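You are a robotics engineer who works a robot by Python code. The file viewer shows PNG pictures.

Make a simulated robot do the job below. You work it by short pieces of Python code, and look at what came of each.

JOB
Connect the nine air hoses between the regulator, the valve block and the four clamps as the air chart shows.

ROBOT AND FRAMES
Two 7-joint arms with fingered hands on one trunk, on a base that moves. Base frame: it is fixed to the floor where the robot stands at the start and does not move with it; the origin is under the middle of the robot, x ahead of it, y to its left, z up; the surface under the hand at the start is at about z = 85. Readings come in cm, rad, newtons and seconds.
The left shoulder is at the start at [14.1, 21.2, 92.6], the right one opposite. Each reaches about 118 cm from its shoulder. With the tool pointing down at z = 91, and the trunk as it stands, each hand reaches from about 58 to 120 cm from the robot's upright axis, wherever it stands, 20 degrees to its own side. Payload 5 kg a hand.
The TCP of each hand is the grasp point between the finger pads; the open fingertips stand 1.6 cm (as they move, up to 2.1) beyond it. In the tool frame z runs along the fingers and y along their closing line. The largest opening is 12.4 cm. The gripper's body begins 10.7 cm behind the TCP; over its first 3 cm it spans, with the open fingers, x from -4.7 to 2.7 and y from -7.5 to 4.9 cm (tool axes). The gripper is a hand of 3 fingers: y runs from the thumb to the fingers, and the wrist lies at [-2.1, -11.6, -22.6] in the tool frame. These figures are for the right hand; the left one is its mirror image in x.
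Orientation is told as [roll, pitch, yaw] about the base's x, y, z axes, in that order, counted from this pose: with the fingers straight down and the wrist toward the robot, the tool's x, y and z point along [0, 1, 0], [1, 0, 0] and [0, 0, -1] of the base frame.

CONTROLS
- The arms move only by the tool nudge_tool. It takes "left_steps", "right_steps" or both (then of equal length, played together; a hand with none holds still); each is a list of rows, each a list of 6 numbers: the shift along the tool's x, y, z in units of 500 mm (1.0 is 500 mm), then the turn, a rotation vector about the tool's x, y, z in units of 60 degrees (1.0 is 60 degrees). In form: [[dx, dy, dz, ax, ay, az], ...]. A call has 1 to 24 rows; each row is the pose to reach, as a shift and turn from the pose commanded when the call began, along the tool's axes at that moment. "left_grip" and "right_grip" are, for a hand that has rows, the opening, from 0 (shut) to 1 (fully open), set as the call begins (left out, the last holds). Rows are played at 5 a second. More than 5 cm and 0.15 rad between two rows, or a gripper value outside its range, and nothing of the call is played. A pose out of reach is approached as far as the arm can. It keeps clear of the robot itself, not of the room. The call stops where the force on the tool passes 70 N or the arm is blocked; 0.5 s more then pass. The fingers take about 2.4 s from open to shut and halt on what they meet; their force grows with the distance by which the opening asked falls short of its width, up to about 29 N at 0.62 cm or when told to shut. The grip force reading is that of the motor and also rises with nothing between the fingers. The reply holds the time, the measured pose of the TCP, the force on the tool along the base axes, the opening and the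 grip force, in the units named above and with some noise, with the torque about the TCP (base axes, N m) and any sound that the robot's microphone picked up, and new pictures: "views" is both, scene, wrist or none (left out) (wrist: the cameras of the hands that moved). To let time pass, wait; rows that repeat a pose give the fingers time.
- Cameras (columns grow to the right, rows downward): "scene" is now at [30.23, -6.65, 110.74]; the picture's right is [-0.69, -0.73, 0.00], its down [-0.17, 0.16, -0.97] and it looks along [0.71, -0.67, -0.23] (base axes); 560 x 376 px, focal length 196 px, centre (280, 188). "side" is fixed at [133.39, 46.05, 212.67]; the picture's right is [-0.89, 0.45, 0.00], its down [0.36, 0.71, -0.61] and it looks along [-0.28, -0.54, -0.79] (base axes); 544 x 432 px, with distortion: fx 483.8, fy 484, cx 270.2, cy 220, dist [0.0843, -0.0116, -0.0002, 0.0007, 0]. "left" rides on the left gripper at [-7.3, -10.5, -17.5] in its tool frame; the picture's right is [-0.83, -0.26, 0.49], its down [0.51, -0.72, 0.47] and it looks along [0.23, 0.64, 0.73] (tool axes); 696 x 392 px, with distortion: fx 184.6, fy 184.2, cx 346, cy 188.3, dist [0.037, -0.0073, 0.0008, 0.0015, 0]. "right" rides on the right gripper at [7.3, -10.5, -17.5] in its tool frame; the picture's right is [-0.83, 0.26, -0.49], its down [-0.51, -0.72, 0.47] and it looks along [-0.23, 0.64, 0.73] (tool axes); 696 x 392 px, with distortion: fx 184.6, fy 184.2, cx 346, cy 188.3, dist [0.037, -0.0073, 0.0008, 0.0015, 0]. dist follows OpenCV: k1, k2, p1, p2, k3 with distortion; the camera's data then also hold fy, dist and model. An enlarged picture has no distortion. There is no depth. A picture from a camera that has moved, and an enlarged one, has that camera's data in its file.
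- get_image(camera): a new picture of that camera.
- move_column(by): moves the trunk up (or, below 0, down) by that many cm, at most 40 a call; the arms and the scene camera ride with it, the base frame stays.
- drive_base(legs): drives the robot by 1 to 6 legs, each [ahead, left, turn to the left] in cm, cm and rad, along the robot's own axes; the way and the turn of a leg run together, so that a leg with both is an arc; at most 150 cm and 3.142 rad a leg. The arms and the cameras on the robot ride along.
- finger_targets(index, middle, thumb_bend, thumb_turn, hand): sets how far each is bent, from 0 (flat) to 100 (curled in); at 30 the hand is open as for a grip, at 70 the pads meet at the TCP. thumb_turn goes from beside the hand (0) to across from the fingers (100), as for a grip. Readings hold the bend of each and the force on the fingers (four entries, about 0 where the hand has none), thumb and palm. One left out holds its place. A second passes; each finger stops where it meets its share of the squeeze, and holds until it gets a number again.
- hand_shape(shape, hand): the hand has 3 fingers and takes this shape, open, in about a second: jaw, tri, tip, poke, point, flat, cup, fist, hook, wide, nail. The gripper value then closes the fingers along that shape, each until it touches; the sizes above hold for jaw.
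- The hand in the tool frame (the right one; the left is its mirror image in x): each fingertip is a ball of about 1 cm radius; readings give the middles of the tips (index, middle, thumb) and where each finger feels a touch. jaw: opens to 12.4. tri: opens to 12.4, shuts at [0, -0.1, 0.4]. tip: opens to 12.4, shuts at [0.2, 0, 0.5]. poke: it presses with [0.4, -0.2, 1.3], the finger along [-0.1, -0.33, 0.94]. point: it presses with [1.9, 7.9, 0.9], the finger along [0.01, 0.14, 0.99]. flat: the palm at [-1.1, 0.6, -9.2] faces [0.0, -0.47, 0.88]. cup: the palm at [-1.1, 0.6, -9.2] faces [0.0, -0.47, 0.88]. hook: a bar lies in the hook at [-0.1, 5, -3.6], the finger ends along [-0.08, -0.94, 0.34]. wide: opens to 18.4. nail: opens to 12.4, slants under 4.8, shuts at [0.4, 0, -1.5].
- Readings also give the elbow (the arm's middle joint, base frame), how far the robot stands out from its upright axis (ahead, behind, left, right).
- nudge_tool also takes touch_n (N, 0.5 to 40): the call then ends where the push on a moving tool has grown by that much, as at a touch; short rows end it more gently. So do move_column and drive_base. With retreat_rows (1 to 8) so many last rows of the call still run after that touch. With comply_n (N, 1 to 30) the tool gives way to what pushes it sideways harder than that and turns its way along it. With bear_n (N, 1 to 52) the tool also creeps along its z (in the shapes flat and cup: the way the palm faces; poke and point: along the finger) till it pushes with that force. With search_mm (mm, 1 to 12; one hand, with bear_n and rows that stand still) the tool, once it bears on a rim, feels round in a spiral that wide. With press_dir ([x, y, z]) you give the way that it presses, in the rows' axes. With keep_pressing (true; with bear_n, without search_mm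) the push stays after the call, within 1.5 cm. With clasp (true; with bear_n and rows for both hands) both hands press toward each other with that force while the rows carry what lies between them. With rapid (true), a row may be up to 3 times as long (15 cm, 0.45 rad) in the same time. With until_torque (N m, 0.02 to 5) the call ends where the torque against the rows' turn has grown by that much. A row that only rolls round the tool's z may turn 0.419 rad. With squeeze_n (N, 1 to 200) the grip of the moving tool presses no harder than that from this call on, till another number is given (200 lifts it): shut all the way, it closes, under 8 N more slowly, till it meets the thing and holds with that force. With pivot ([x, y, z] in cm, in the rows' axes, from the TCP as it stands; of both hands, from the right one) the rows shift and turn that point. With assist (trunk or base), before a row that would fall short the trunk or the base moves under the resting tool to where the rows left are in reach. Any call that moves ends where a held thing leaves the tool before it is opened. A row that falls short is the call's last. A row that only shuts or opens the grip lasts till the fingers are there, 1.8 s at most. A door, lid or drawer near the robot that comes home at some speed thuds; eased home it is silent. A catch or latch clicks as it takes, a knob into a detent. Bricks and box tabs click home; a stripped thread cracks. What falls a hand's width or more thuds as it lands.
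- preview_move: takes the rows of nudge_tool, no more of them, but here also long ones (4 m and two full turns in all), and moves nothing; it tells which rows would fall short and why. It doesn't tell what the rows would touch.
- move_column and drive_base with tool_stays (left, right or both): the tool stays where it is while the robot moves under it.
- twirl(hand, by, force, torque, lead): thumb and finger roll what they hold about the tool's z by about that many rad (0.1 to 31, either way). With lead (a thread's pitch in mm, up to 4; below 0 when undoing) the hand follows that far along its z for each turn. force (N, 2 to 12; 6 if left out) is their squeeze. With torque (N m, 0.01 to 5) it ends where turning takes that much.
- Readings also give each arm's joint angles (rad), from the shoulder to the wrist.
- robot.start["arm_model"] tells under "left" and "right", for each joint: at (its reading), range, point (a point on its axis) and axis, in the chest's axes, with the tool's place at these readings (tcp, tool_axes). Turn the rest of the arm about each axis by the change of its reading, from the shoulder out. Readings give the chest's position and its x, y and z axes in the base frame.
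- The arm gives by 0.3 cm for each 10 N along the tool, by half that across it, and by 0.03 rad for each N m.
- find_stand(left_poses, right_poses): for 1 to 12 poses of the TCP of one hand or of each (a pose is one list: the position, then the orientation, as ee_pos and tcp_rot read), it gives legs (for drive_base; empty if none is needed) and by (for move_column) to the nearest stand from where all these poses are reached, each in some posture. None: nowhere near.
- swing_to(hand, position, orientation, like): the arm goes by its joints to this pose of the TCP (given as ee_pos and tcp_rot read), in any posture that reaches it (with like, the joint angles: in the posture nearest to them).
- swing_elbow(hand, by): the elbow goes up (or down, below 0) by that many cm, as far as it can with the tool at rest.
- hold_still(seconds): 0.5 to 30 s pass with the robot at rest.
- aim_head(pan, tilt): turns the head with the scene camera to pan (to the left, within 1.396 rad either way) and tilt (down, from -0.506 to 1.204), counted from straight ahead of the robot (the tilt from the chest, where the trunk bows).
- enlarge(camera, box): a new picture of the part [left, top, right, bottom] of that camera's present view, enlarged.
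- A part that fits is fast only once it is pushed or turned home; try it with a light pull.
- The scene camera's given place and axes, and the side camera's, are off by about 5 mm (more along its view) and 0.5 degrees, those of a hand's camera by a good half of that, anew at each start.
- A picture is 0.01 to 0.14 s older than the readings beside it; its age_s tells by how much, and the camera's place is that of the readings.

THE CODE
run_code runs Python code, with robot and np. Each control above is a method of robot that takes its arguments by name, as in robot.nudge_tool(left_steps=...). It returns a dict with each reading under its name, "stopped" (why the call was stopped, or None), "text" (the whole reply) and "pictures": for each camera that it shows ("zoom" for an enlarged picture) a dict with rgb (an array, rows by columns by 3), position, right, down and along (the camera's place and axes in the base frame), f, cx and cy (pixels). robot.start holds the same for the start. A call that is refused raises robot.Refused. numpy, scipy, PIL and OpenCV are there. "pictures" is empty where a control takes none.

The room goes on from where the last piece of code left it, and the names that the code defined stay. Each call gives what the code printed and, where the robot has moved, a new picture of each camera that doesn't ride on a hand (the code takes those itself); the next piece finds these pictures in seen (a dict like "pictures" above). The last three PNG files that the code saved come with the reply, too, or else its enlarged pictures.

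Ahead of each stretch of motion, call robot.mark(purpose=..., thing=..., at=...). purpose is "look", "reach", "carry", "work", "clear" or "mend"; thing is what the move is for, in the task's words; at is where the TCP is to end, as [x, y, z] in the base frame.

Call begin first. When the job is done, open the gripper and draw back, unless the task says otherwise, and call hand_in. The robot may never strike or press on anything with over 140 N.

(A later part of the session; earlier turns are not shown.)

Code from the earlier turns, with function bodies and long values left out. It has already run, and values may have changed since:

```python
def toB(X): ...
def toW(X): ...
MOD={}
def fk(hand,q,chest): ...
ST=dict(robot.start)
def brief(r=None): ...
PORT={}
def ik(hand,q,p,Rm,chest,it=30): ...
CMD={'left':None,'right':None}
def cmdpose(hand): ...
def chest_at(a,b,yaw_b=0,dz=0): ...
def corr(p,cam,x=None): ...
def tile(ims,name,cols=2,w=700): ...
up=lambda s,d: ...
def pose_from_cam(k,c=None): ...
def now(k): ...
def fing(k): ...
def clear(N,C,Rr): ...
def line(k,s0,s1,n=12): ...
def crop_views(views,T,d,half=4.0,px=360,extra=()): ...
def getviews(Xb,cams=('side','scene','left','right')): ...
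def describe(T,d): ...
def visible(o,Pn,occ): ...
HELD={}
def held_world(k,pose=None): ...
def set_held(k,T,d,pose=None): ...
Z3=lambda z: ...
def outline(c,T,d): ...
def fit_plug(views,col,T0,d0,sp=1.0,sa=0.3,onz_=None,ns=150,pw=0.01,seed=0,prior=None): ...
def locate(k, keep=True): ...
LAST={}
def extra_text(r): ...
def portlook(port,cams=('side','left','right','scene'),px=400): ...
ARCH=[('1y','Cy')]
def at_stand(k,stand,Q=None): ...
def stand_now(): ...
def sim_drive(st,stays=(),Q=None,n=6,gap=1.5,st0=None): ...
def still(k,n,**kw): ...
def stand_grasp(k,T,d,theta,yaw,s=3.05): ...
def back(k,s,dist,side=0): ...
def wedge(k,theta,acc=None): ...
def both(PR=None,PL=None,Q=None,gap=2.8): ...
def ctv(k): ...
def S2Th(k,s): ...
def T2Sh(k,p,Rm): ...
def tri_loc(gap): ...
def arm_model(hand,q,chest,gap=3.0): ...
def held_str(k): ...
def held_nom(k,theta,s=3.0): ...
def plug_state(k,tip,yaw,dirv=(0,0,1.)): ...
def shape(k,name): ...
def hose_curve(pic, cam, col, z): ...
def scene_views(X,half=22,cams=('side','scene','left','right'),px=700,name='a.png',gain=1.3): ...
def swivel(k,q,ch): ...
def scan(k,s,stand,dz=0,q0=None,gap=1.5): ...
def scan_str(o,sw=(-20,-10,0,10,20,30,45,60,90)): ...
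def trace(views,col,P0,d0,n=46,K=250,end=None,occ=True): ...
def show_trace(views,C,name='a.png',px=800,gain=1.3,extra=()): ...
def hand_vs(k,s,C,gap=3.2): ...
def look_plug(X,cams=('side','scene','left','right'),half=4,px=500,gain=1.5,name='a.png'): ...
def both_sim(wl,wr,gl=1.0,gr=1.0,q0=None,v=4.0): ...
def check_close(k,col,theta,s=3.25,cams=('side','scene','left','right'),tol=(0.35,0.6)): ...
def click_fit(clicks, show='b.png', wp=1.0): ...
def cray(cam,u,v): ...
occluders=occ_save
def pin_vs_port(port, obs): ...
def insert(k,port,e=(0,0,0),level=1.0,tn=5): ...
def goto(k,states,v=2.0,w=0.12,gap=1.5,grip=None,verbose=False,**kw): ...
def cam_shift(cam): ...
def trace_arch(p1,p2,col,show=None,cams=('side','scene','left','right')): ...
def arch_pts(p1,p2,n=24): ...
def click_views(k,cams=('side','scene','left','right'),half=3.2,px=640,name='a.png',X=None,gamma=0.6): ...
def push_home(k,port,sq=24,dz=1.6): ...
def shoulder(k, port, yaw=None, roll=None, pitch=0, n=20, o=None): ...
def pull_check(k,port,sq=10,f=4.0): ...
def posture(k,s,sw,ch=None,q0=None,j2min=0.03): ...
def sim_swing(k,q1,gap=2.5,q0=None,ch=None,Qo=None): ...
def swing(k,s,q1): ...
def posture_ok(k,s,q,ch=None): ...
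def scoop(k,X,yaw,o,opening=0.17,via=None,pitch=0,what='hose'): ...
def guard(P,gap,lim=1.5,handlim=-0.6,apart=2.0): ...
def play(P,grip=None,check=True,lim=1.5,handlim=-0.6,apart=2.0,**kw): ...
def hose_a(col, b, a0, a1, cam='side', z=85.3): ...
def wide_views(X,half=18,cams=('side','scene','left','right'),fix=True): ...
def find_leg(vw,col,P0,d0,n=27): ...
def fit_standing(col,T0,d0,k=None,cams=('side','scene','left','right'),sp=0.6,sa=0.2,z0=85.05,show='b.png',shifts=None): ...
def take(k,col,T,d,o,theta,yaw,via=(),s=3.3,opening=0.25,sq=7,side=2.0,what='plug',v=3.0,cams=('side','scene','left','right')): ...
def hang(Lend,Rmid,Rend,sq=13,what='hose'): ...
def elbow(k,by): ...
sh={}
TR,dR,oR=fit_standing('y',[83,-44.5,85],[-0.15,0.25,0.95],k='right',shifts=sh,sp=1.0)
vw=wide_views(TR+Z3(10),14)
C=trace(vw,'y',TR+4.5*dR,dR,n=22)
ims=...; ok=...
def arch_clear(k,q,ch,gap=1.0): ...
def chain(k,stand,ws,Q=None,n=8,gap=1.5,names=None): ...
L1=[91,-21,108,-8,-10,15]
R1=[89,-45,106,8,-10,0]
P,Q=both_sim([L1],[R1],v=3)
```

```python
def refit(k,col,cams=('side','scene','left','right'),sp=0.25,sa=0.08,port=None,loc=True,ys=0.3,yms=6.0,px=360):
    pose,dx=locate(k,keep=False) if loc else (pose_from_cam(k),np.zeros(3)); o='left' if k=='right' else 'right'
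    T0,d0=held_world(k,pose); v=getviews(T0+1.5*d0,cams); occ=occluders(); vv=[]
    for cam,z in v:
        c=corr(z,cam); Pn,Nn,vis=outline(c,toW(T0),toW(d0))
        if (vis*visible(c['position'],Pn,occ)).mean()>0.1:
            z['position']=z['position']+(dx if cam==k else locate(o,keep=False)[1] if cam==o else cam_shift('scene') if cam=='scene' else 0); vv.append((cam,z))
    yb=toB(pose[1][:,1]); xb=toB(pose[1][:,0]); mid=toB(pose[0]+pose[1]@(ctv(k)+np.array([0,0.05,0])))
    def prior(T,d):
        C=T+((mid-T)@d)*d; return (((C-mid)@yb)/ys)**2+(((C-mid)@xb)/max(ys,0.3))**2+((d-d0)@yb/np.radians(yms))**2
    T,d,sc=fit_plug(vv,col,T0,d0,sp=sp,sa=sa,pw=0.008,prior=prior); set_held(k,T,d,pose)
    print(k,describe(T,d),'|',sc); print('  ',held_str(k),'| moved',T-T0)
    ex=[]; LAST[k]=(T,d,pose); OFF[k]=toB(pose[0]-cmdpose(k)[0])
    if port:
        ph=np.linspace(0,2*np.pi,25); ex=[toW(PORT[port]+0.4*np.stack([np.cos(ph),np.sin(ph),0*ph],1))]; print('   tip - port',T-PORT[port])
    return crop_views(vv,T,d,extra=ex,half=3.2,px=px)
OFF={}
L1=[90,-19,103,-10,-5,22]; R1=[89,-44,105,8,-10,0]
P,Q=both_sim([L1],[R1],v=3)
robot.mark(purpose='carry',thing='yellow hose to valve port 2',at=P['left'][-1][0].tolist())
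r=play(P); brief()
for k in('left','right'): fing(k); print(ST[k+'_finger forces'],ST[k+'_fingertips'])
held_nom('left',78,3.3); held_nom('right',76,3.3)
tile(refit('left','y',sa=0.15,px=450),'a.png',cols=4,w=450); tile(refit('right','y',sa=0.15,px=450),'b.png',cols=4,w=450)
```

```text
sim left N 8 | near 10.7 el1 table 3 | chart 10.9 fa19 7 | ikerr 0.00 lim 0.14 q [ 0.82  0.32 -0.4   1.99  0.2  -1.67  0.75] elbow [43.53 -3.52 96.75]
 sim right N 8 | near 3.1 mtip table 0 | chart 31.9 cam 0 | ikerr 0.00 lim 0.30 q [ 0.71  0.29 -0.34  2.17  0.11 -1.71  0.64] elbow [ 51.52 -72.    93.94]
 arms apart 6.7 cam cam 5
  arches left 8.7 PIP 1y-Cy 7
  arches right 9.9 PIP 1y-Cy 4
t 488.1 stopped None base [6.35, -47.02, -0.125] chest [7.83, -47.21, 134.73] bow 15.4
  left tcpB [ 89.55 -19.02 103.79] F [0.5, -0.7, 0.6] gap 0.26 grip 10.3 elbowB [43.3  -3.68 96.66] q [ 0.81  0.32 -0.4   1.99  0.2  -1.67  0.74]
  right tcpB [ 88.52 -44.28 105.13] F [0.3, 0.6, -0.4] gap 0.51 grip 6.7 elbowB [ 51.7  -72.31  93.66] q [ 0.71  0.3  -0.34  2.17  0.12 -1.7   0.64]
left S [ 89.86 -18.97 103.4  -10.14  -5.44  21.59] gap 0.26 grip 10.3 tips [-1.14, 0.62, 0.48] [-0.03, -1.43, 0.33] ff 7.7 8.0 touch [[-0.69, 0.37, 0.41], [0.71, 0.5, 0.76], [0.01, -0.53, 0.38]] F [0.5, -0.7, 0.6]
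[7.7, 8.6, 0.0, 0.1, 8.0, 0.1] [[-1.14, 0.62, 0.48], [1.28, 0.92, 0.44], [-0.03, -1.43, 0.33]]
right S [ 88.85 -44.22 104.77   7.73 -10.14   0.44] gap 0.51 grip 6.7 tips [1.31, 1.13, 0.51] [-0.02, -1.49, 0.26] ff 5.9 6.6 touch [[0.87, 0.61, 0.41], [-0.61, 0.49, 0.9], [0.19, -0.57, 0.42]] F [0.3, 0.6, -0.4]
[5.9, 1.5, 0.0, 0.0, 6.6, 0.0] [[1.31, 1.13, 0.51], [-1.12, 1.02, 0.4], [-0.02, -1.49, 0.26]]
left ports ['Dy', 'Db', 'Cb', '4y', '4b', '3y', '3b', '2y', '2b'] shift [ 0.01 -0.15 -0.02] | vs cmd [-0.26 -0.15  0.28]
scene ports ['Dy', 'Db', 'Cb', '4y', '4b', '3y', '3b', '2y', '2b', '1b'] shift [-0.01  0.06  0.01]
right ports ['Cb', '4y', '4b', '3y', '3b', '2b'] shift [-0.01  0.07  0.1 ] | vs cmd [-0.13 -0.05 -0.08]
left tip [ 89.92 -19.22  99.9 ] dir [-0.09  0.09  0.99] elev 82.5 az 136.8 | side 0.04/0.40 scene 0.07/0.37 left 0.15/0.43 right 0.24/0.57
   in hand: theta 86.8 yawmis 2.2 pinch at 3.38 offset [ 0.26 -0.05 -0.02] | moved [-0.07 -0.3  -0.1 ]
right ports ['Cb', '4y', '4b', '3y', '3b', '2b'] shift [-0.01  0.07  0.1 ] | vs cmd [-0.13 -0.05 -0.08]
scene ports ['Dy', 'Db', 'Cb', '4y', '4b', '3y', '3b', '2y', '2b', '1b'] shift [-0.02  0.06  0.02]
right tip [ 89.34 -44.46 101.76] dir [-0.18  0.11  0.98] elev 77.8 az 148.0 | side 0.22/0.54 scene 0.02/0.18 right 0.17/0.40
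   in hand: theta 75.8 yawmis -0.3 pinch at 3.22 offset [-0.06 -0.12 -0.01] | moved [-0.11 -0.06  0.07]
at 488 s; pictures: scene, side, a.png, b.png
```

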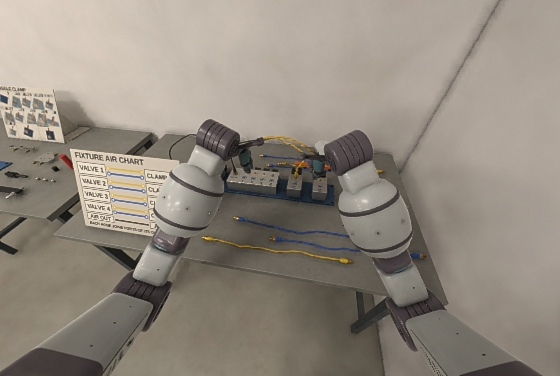

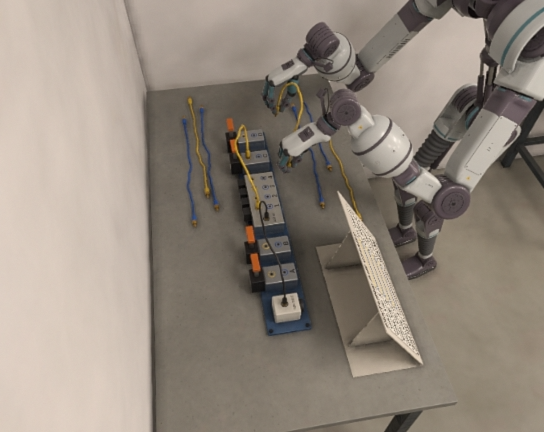

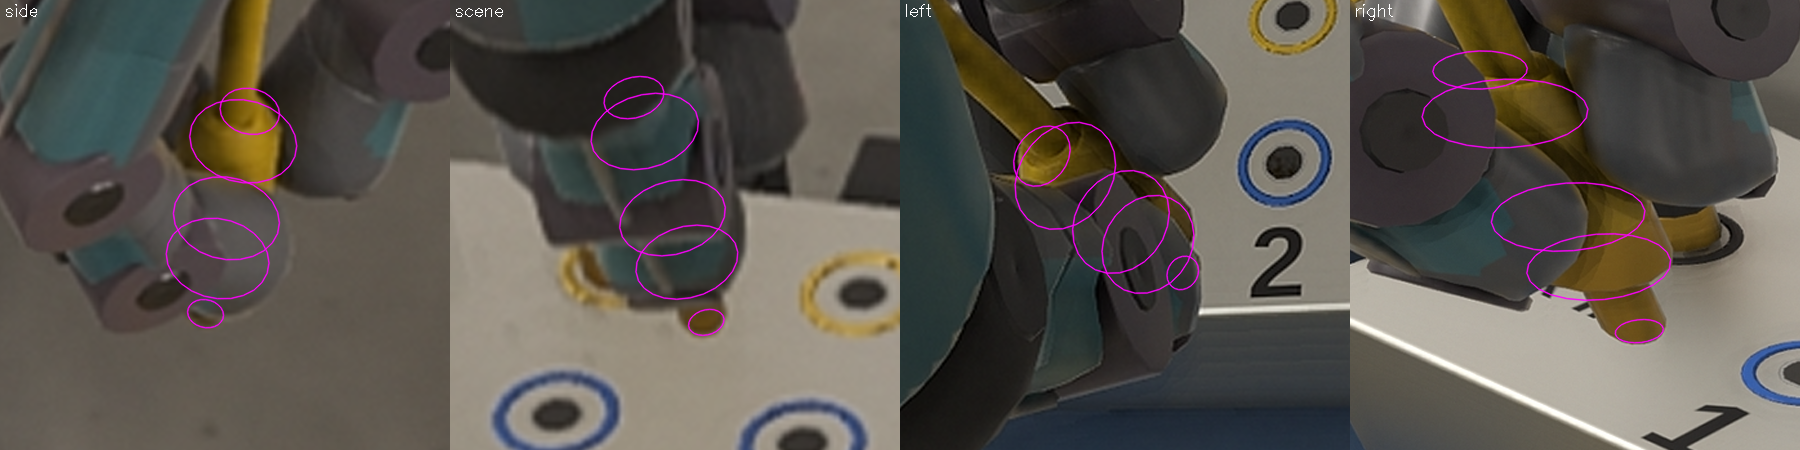

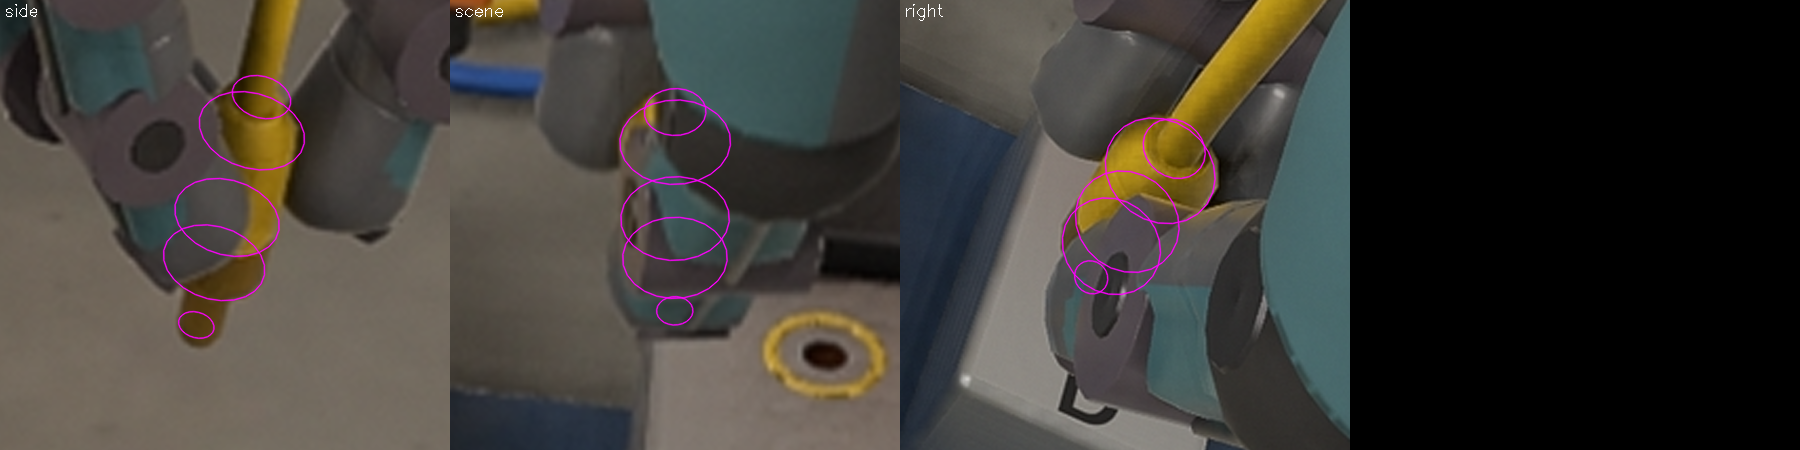

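```python
import inspect
from PIL import Image
a=robot.get_image(camera='side'); b=robot.get_image(camera='scene')
Image.fromarray(a['pictures']['side']['rgb']).resize((1088,864),Image.LANCZOS).save('/tmp/a.png')
Image.fromarray(b['pictures']['scene']['rgb']).resize((1120,752),Image.LANCZOS).save('/tmp/b.png')
print(now('left'),now('right'),stand_now()); print(PORT)
```

```text
[ 89.86 -18.97 103.4  -10.14  -5.44  21.59] [ 88.85 -44.22 104.77   7.73 -10.14   0.44] [ 19.86 -43.09   9.9 ]
{'Dy': array([100.34, -47.92,  91.13]), 'Db': array([ 96.51, -47.9 ,  91.13]), 'Cy': array([100.39, -36.84,  91.13]), 'Cb': array([ 96.57, -36.81,  91.13]), 'By': array([100.58,   1.42,  91.13]), 'Bb': array([96.76,  1.44, 91.13]), 'Ay': array([100.63,  11.46,  91.13]), 'Ab': array([96.82, 11.48, 91.13]), '4y': array([100.44, -26.45,  91.13]), '4b': array([ 96.62, -26.43,  91.13]), '3y': array([100.46, -22.22,  91.13]), '3b': array([ 96.64, -22.2 ,  91.13]), '2y': array([100.48, -18.  ,  91.13]), '2b': array([ 96.66, -17.97,  91.13]), '1y': array([100.5 , -13.77,  91.13]), '1b': array([ 96.68, -13.75,  91.13]), 'IN': array([98.62, -9.03, 91.13]), 'OUT': array([98.77, 21.52, 91.13])}
at 488 s; pictures: a.png, b.png
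```

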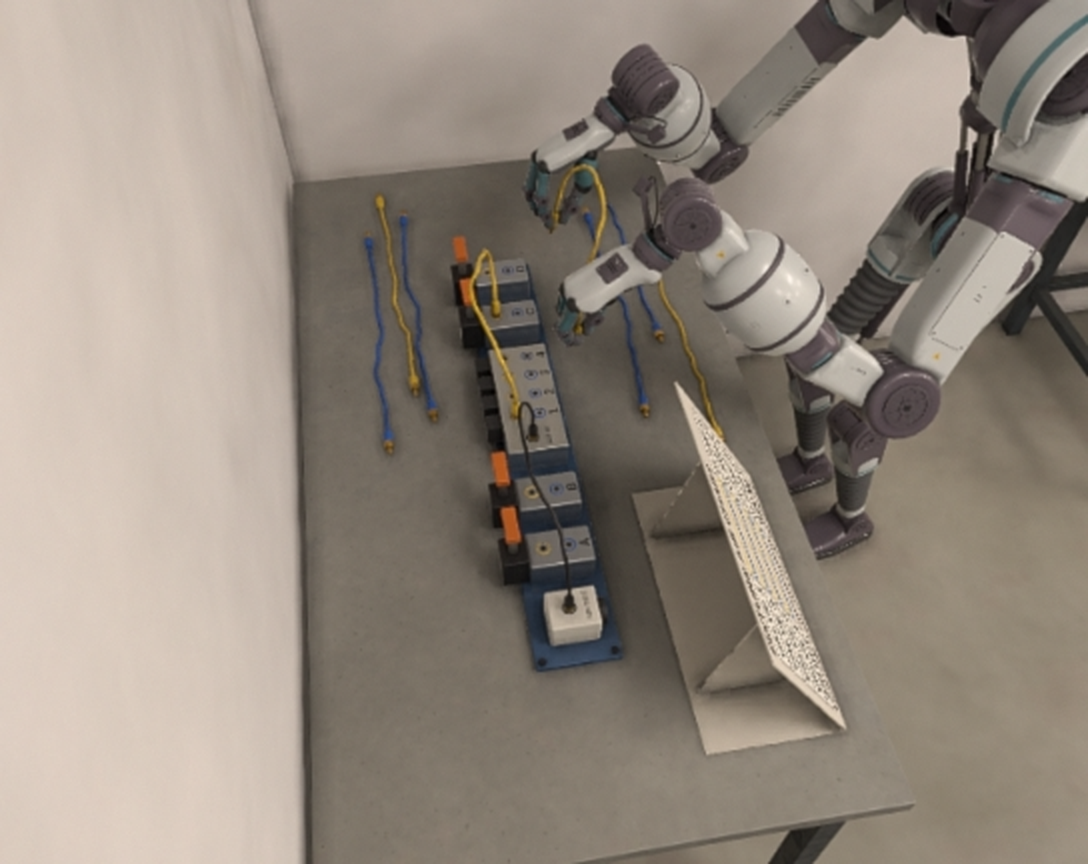

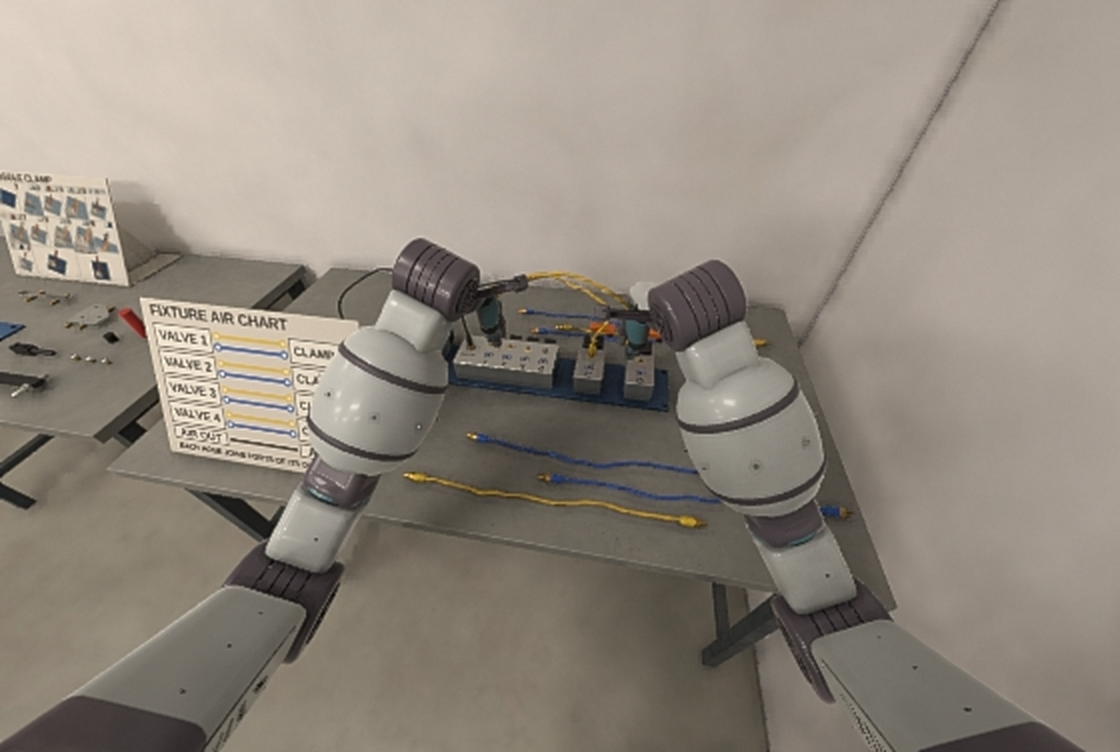

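```python
click_views('left')
print(HELD['left'],OFF)
hov=plug_state('left',PORT['2y']+Z3(1.0)-OFF['left'],28); print(hov)
v1=hov+np.array([-7,-1.5,2.0,0,0,-2])
sR=now('right')
P,Q=both_sim([v1,hov],[(sR+np.array([91,-43,107,8,-6,5]))/2,[91,-43,107,8,-6,5]],v=3.0)
```

```text
left ports ['Dy', 'Db', 'Cb', '4y', '4b', '3y', '3b', '2y', '2b'] shift [ 0.01 -0.15 -0.02] | vs cmd [-0.26 -0.15  0.28]
right ports ['Cb', '4y', '4b', '3y', '3b', '2b'] shift [-0.01  0.07  0.1 ] | vs cmd [-0.13 -0.05 -0.08]
scene ports ['Dy', 'Db', 'Cb', '4y', '4b', '3y', '3b', '2y', '2b', '1b'] shift [-0.02  0.06  0.02]
['side', 'scene', 'left', 'right']
(array([0.45, 0.09, 3.77]), array([-0.06,  0.04, -1.  ])) {'left': array([-0.26, -0.15,  0.28]), 'right': array([-0.13, -0.05, -0.08])}
[100.91 -18.06  95.23  -3.22  -2.25  28.  ]
 sim left N 6 | near 1.5 mtip plug1y 5 | chart 7.6 fa19 5 | ikerr 0.00 lim 0.33 q [ 0.95  0.22 -0.5   1.56  0.06 -1.54  0.78] elbow [49.82 -7.57 99.68]
 sim right N 6 | near 4.1 el2 table 3 | chart 39.2 cam 0 | ikerr 0.00 lim 0.25 q [ 0.81  0.28 -0.32  2.08  0.24 -1.75  0.58] elbow [ 55.21 -70.9   96.24]
 arms apart 8.1 cam cam 0
  arches left -1.2 MCP 1y-Cy 4
  arches right 9.0 tip 1y-Cy 5
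at 488 s; pictures: a.png
```

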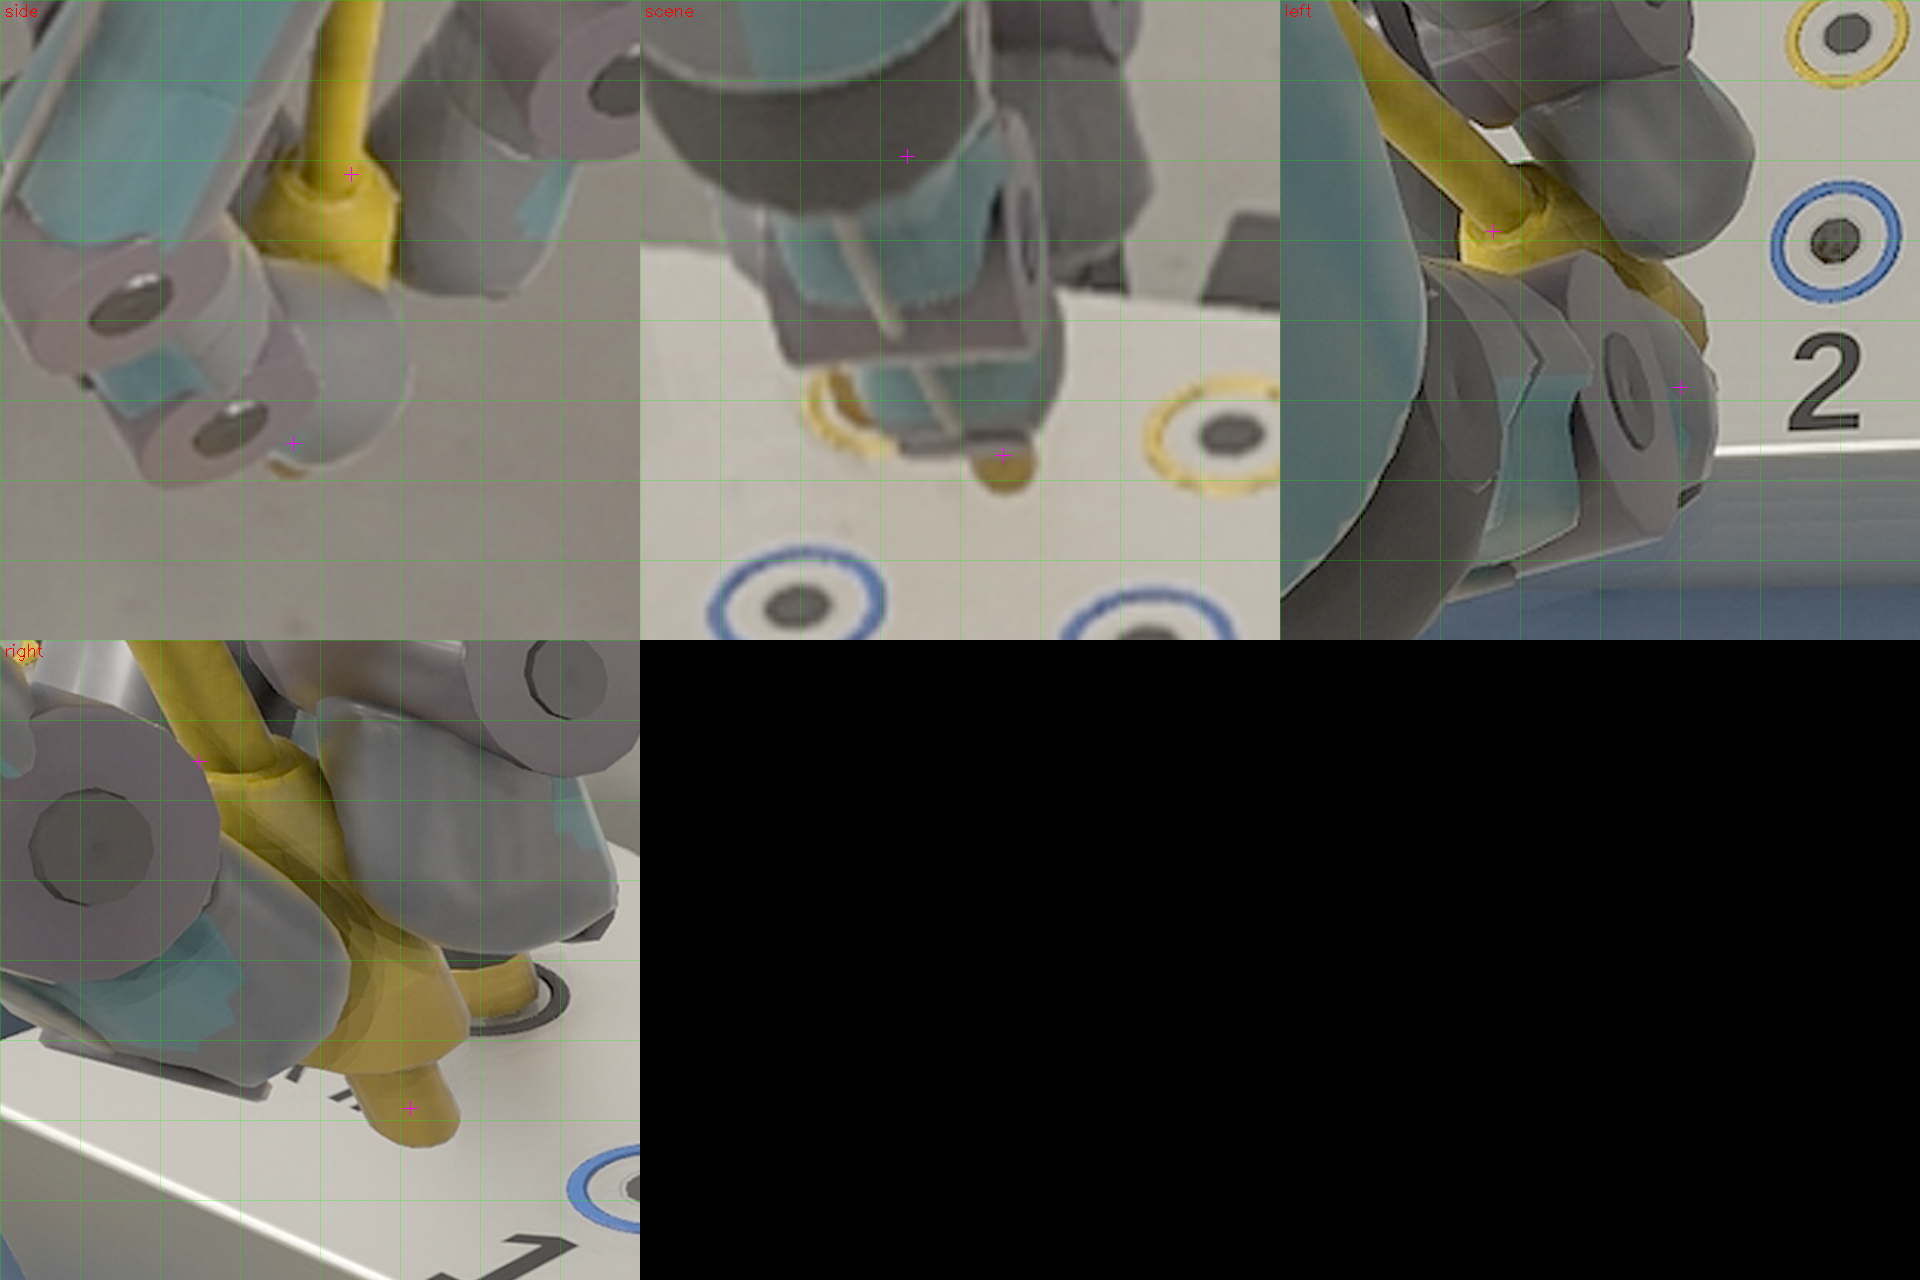

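```python
click_fit([('side',4.5,332,177),('scene',0.3,364,460),('left',4.5,222,203),('right',4.5,248,118),('right',0.3,415,465)])
hov=plug_state('left',PORT['2y']+Z3(1.0)-OFF['left'],28); print(hov)
```

```text
left tip [ 89.93 -19.21  99.87] dir [-0.04  0.07  1.  ] elev 85.2 az 115.4 | in hand: theta 84.8 yawmis 5.1 pinch at 3.41 offset [ 0.15  0.14 -0.  ] | miss [0.09, 0.05, 0.02, 0.06, 0.04]
[100.7  -18.05  95.26  -5.2   -5.11  28.  ]
at 488 s; pictures: b.png
```

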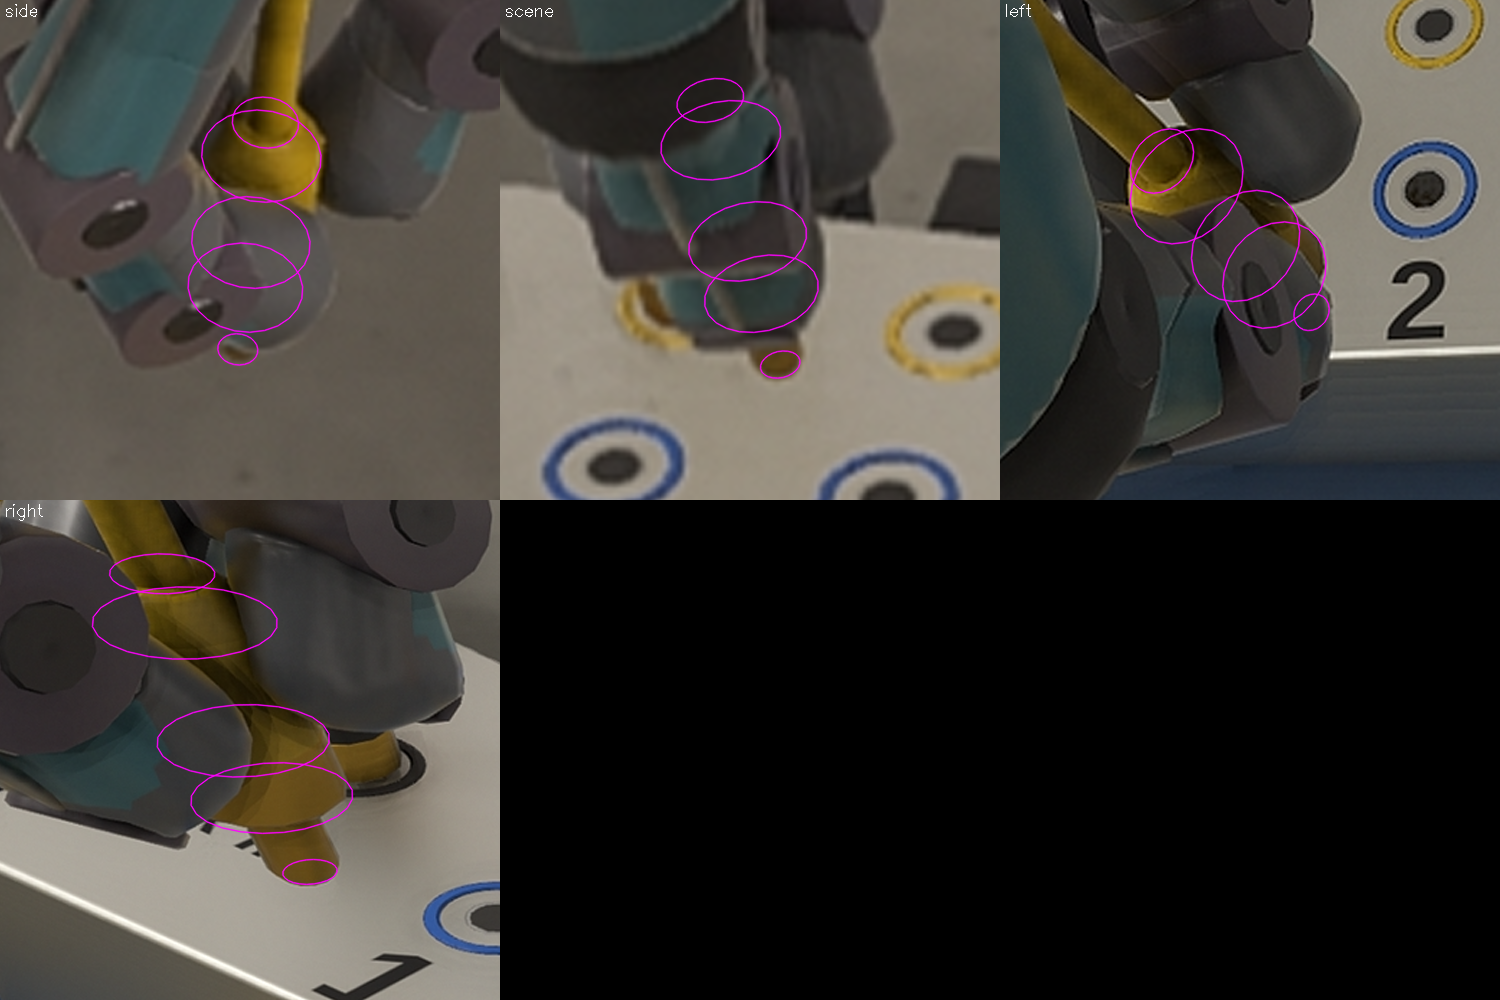

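```python
v1=hov+np.array([-6,-1.2,1.5,-2,0,-2])
P,Q=both_sim([v1,hov],[(sR+np.array([91,-43,107,8,-6,5]))/2,[91,-43,107,8,-6,5]],v=2.5)
robot.mark(purpose='carry',thing='yellow hose plug to valve 2',at=S2Th('left',hov)[0].tolist())
r=play(P); fing('left'); fing('right'); print(extra_text(r))
click_views('left')
```

```text
sim left N 7 | near 1.5 mtip plug1y 6 | chart 7.7 fa19 6 | ikerr 0.00 lim 0.35 q [ 0.91  0.23 -0.49  1.61  0.04 -1.49  0.79] elbow [48.43 -7.37 98.6 ]
 sim right N 7 | near 4.1 el2 table 4 | chart 39.2 cam 0 | ikerr 0.00 lim 0.25 q [ 0.81  0.28 -0.32  2.08  0.24 -1.75  0.58] elbow [ 55.21 -70.9   96.24]
 arms apart 8.3 cam cam 0
  arches left -1.1 MCP 1y-Cy 6
  arches right 9.0 tip 1y-Cy 6
left S [100.53 -18.14  95.38  -5.5   -4.98  27.66] gap 0.09 grip 9.8 tips [-1.25, 0.65, 0.52] [-0.03, -1.43, 0.33] ff 5.8 8.4 touch [[-0.76, 0.47, 0.37], [0.77, 0.53, 0.82], [-0.12, -0.56, 0.34]] F [-0.4, 0.0, -0.5]
right S [ 90.77 -43.15 106.89   8.31  -6.07   4.91] gap 0.47 grip 6.5 tips [1.31, 1.13, 0.51] [0.04, -1.47, 0.24] ff 5.9 6.3 touch [[0.76, 0.6, 0.43], [-0.64, 0.48, 0.91], [0.27, -0.6, 0.4]] F [-0.3, -0.5, -0.3]
stops so far: 1
left ports ['Cb', 'By', 'Bb', '4y', '4b', '3y', '3b', '2b', '1b'] shift [ 0.02  0.01 -0.05] | vs cmd [-0.12 -0.25  0.11]
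right ports ['Cb', '4y', '4b', '3y', '3b', '2b'] shift [-0.1   0.11 -0.03] | vs cmd [-0.21 -0.08 -0.  ]
scene ports ['Dy', 'Db', 'Cb', 'Ay', 'Ab', '4y', '4b', '3y', '3b', '2y', '2b'] shift [-0.01  0.05  0.  ]
['side', 'scene', 'left', 'right']
at 490 s; pictures: scene, side, a.png
```

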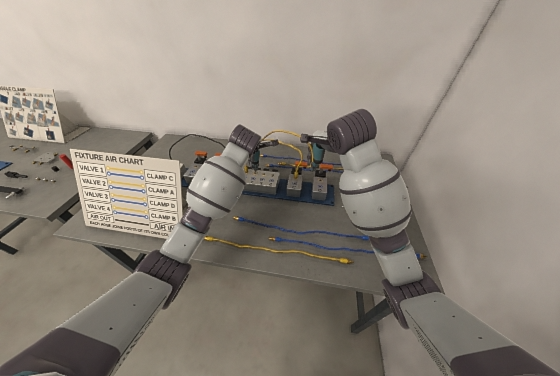

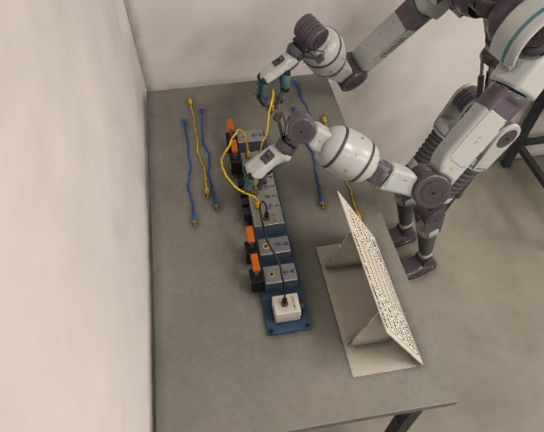

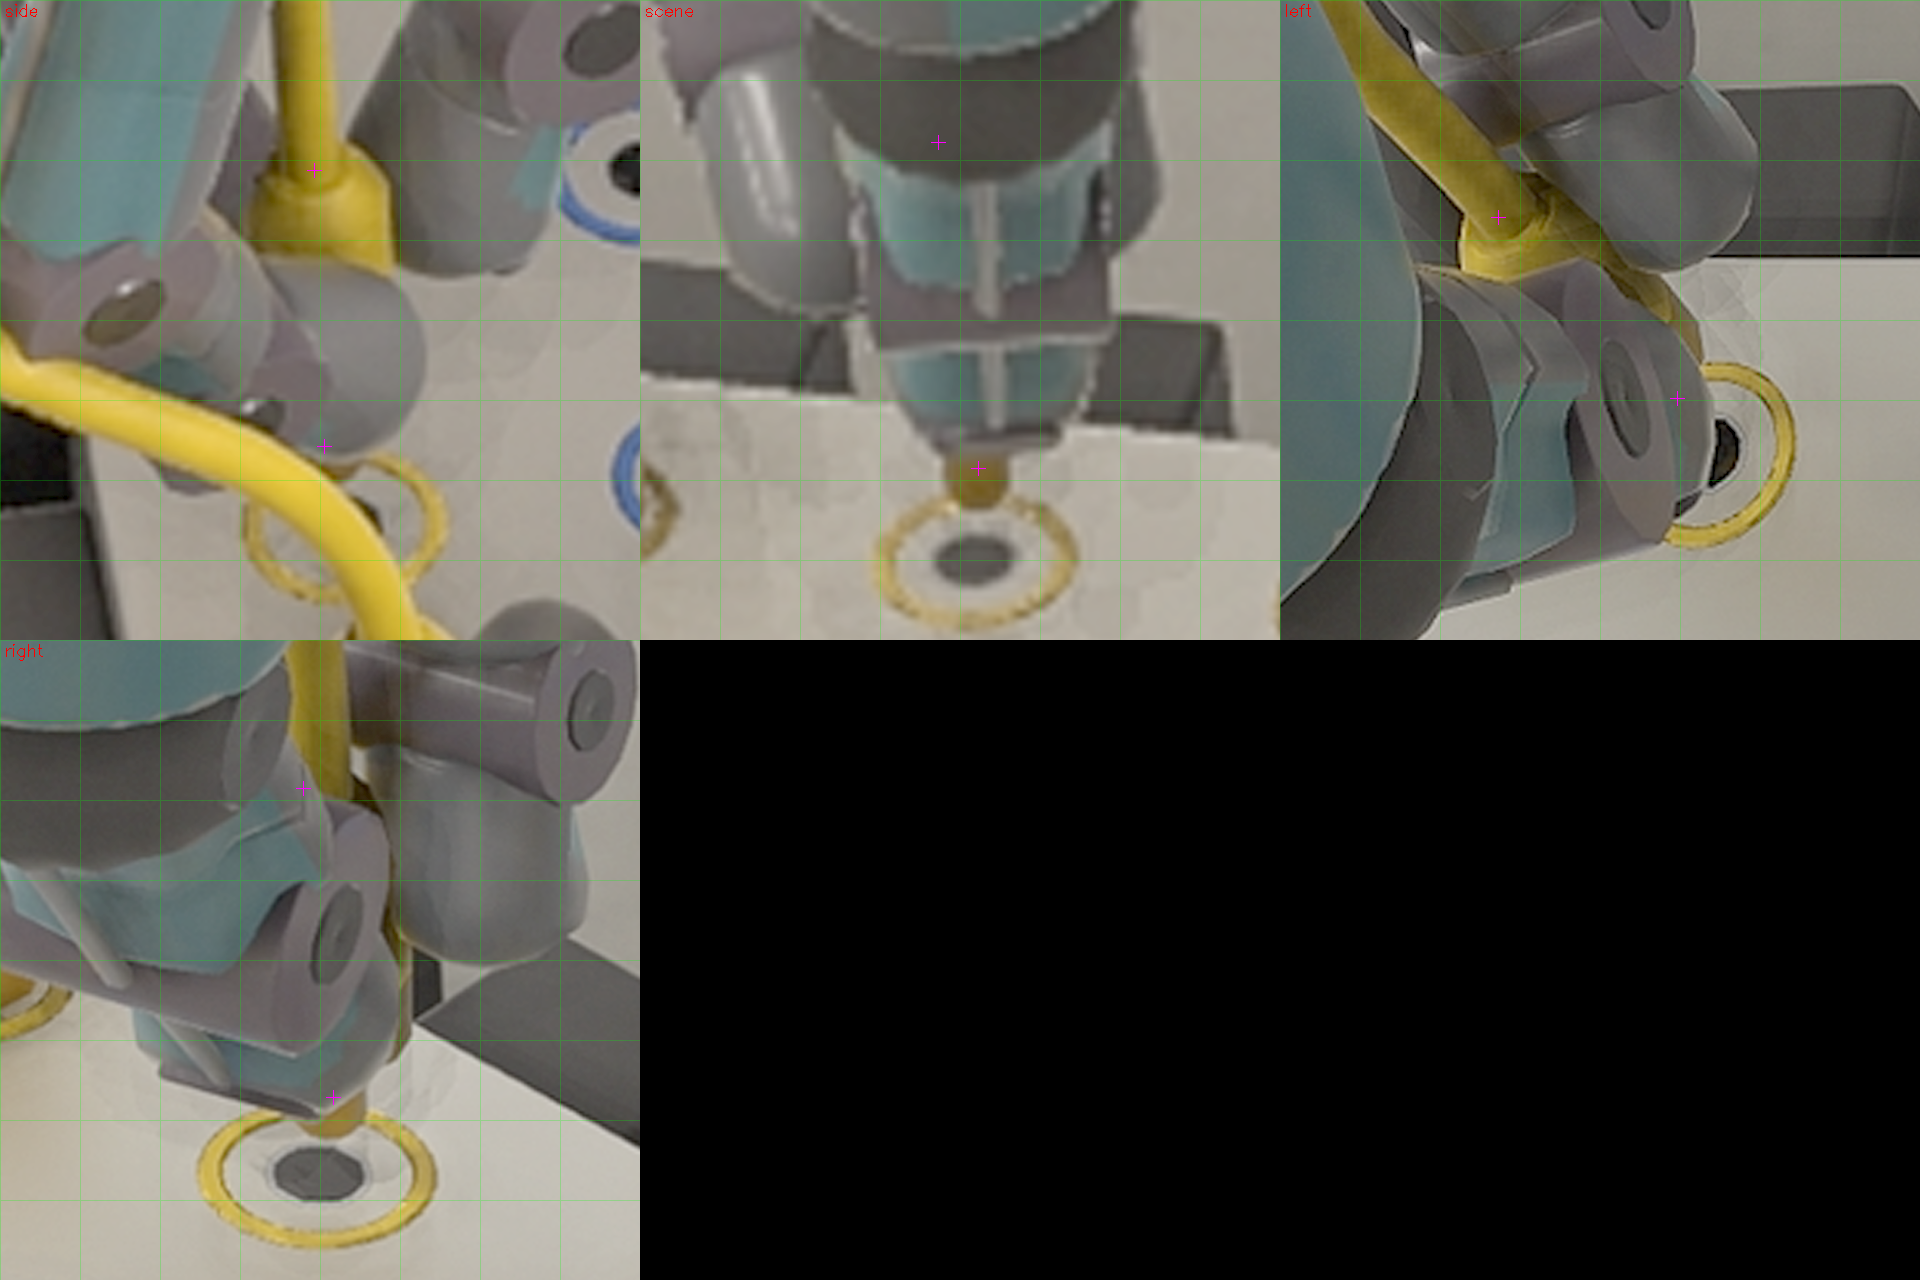

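```python
X=pin_vs_port('2y',[('scene',(337,476),(335,560)),('right',(328,462),(319,533))])
click_fit([('side',4.5,313,168),('scene',0.3,337,476),('left',4.5,222,208),('right',0.3,328,462)],show=None)
print(LAST['left'][0]-PORT['2y'])
```

```text
scene port off [ 1. -1.]
   right port off [ 0. -1.]
ball - port [ 0.1  -0.09  1.06] miss [0.0, 0.0]
left tip [100.5  -18.14  92.  ] dir [0.04 0.   1.  ] elev 87.6 az 1.8 | in hand: theta 83.6 yawmis 7.3 pinch at 3.38 offset [0.12 0.14 0.  ] | miss [0.05, 0.02, 0.01, 0.02]
[ 0.02 -0.15  0.86]
at 490 s; pictures: none, as the robot has not moved
```

```python
T,d,pose=LAST['left']; LAST['left']=(PORT['2y']+np.array([0.07,-0.11,0.8]),d,pose)
dep=insert('left','2y',tn=4,level=0.8)
tile(portlook('2y'),'a.png',cols=4,w=400)
```

```text
STOPPED stopped in row 9 (left hand): the force on the tool changed by as much as was asked; the commanded pose now lies on the row's line, as far along as the tool got
left S [100.33 -18.01  94.32  -6.02  -6.82  27.77] gap 0.01 grip 9.7 tips [-1.29, 0.75, 0.48] [0.02, -1.34, 0.4] ff 7.3 9.7 touch [[-0.61, 0.38, 0.52], [0.61, 0.52, 0.62], [-0.1, -0.53, 0.54]] F [-0.8, -1.2, -0.3]
depth by the hand 0.27 stops so far: 1 | stopped in row 9 (left hand): the force on
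at 492 s; pictures: scene, side, a.png
```

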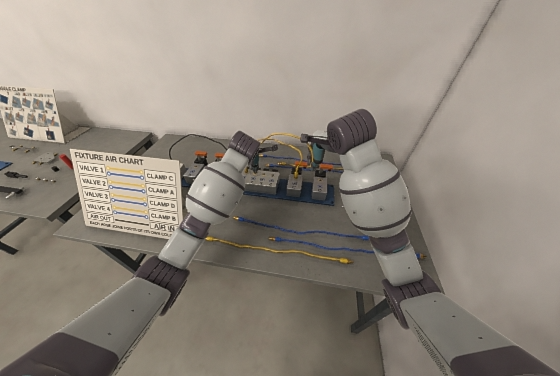

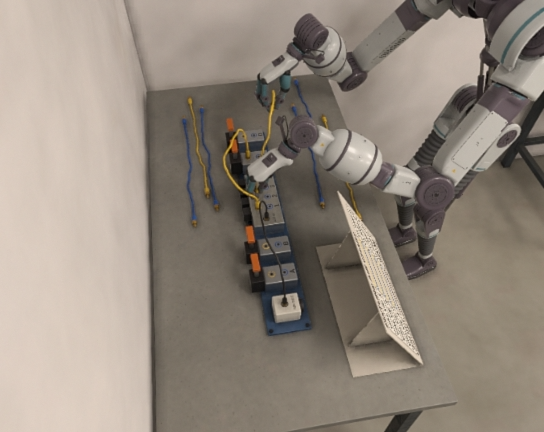

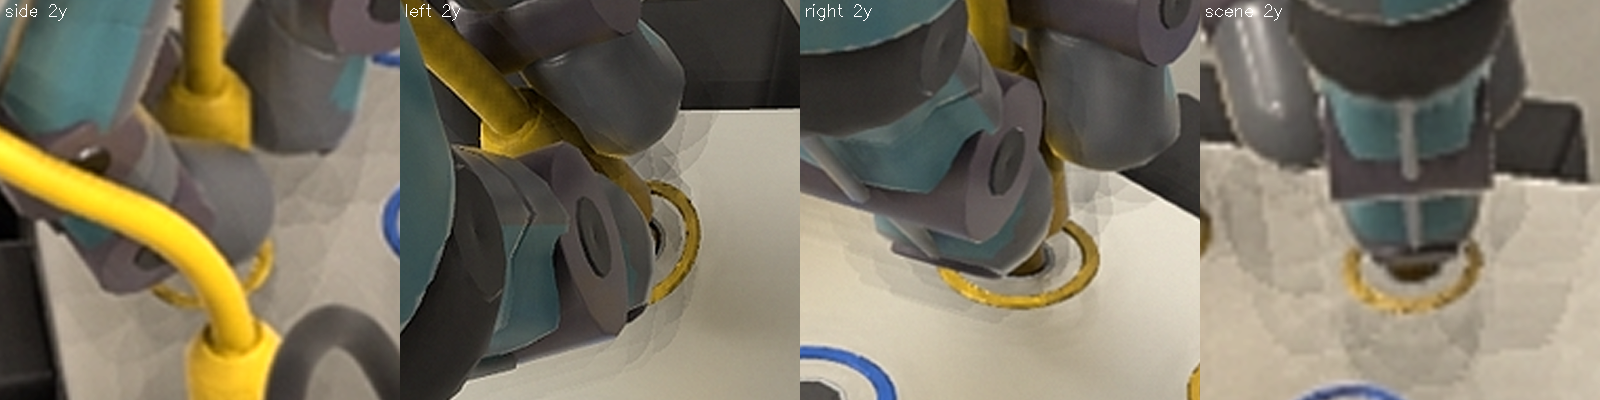

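```python
print(r['text'] if False else '')
click_views('left')
```

```text
left ports ['Cb', 'Bb', '4y', '4b', '3y', '3b', '2b'] shift [ 0.12  0.1  -0.07] | vs cmd [ 0.02 -0.05 -0.13]
right ports ['Cb', '4y', '4b', '3y', '3b', '2b'] shift [-0.1   0.11 -0.03] | vs cmd [-0.23 -0.1   0.02]
scene ports ['Dy', 'Db', 'Cb', 'Ay', 'Ab', '4y', '4b', '3y', '3b', '2b'] shift [-0.01  0.06  0.01]
['side', 'scene', 'left', 'right']
at 492 s; pictures: a.png
```

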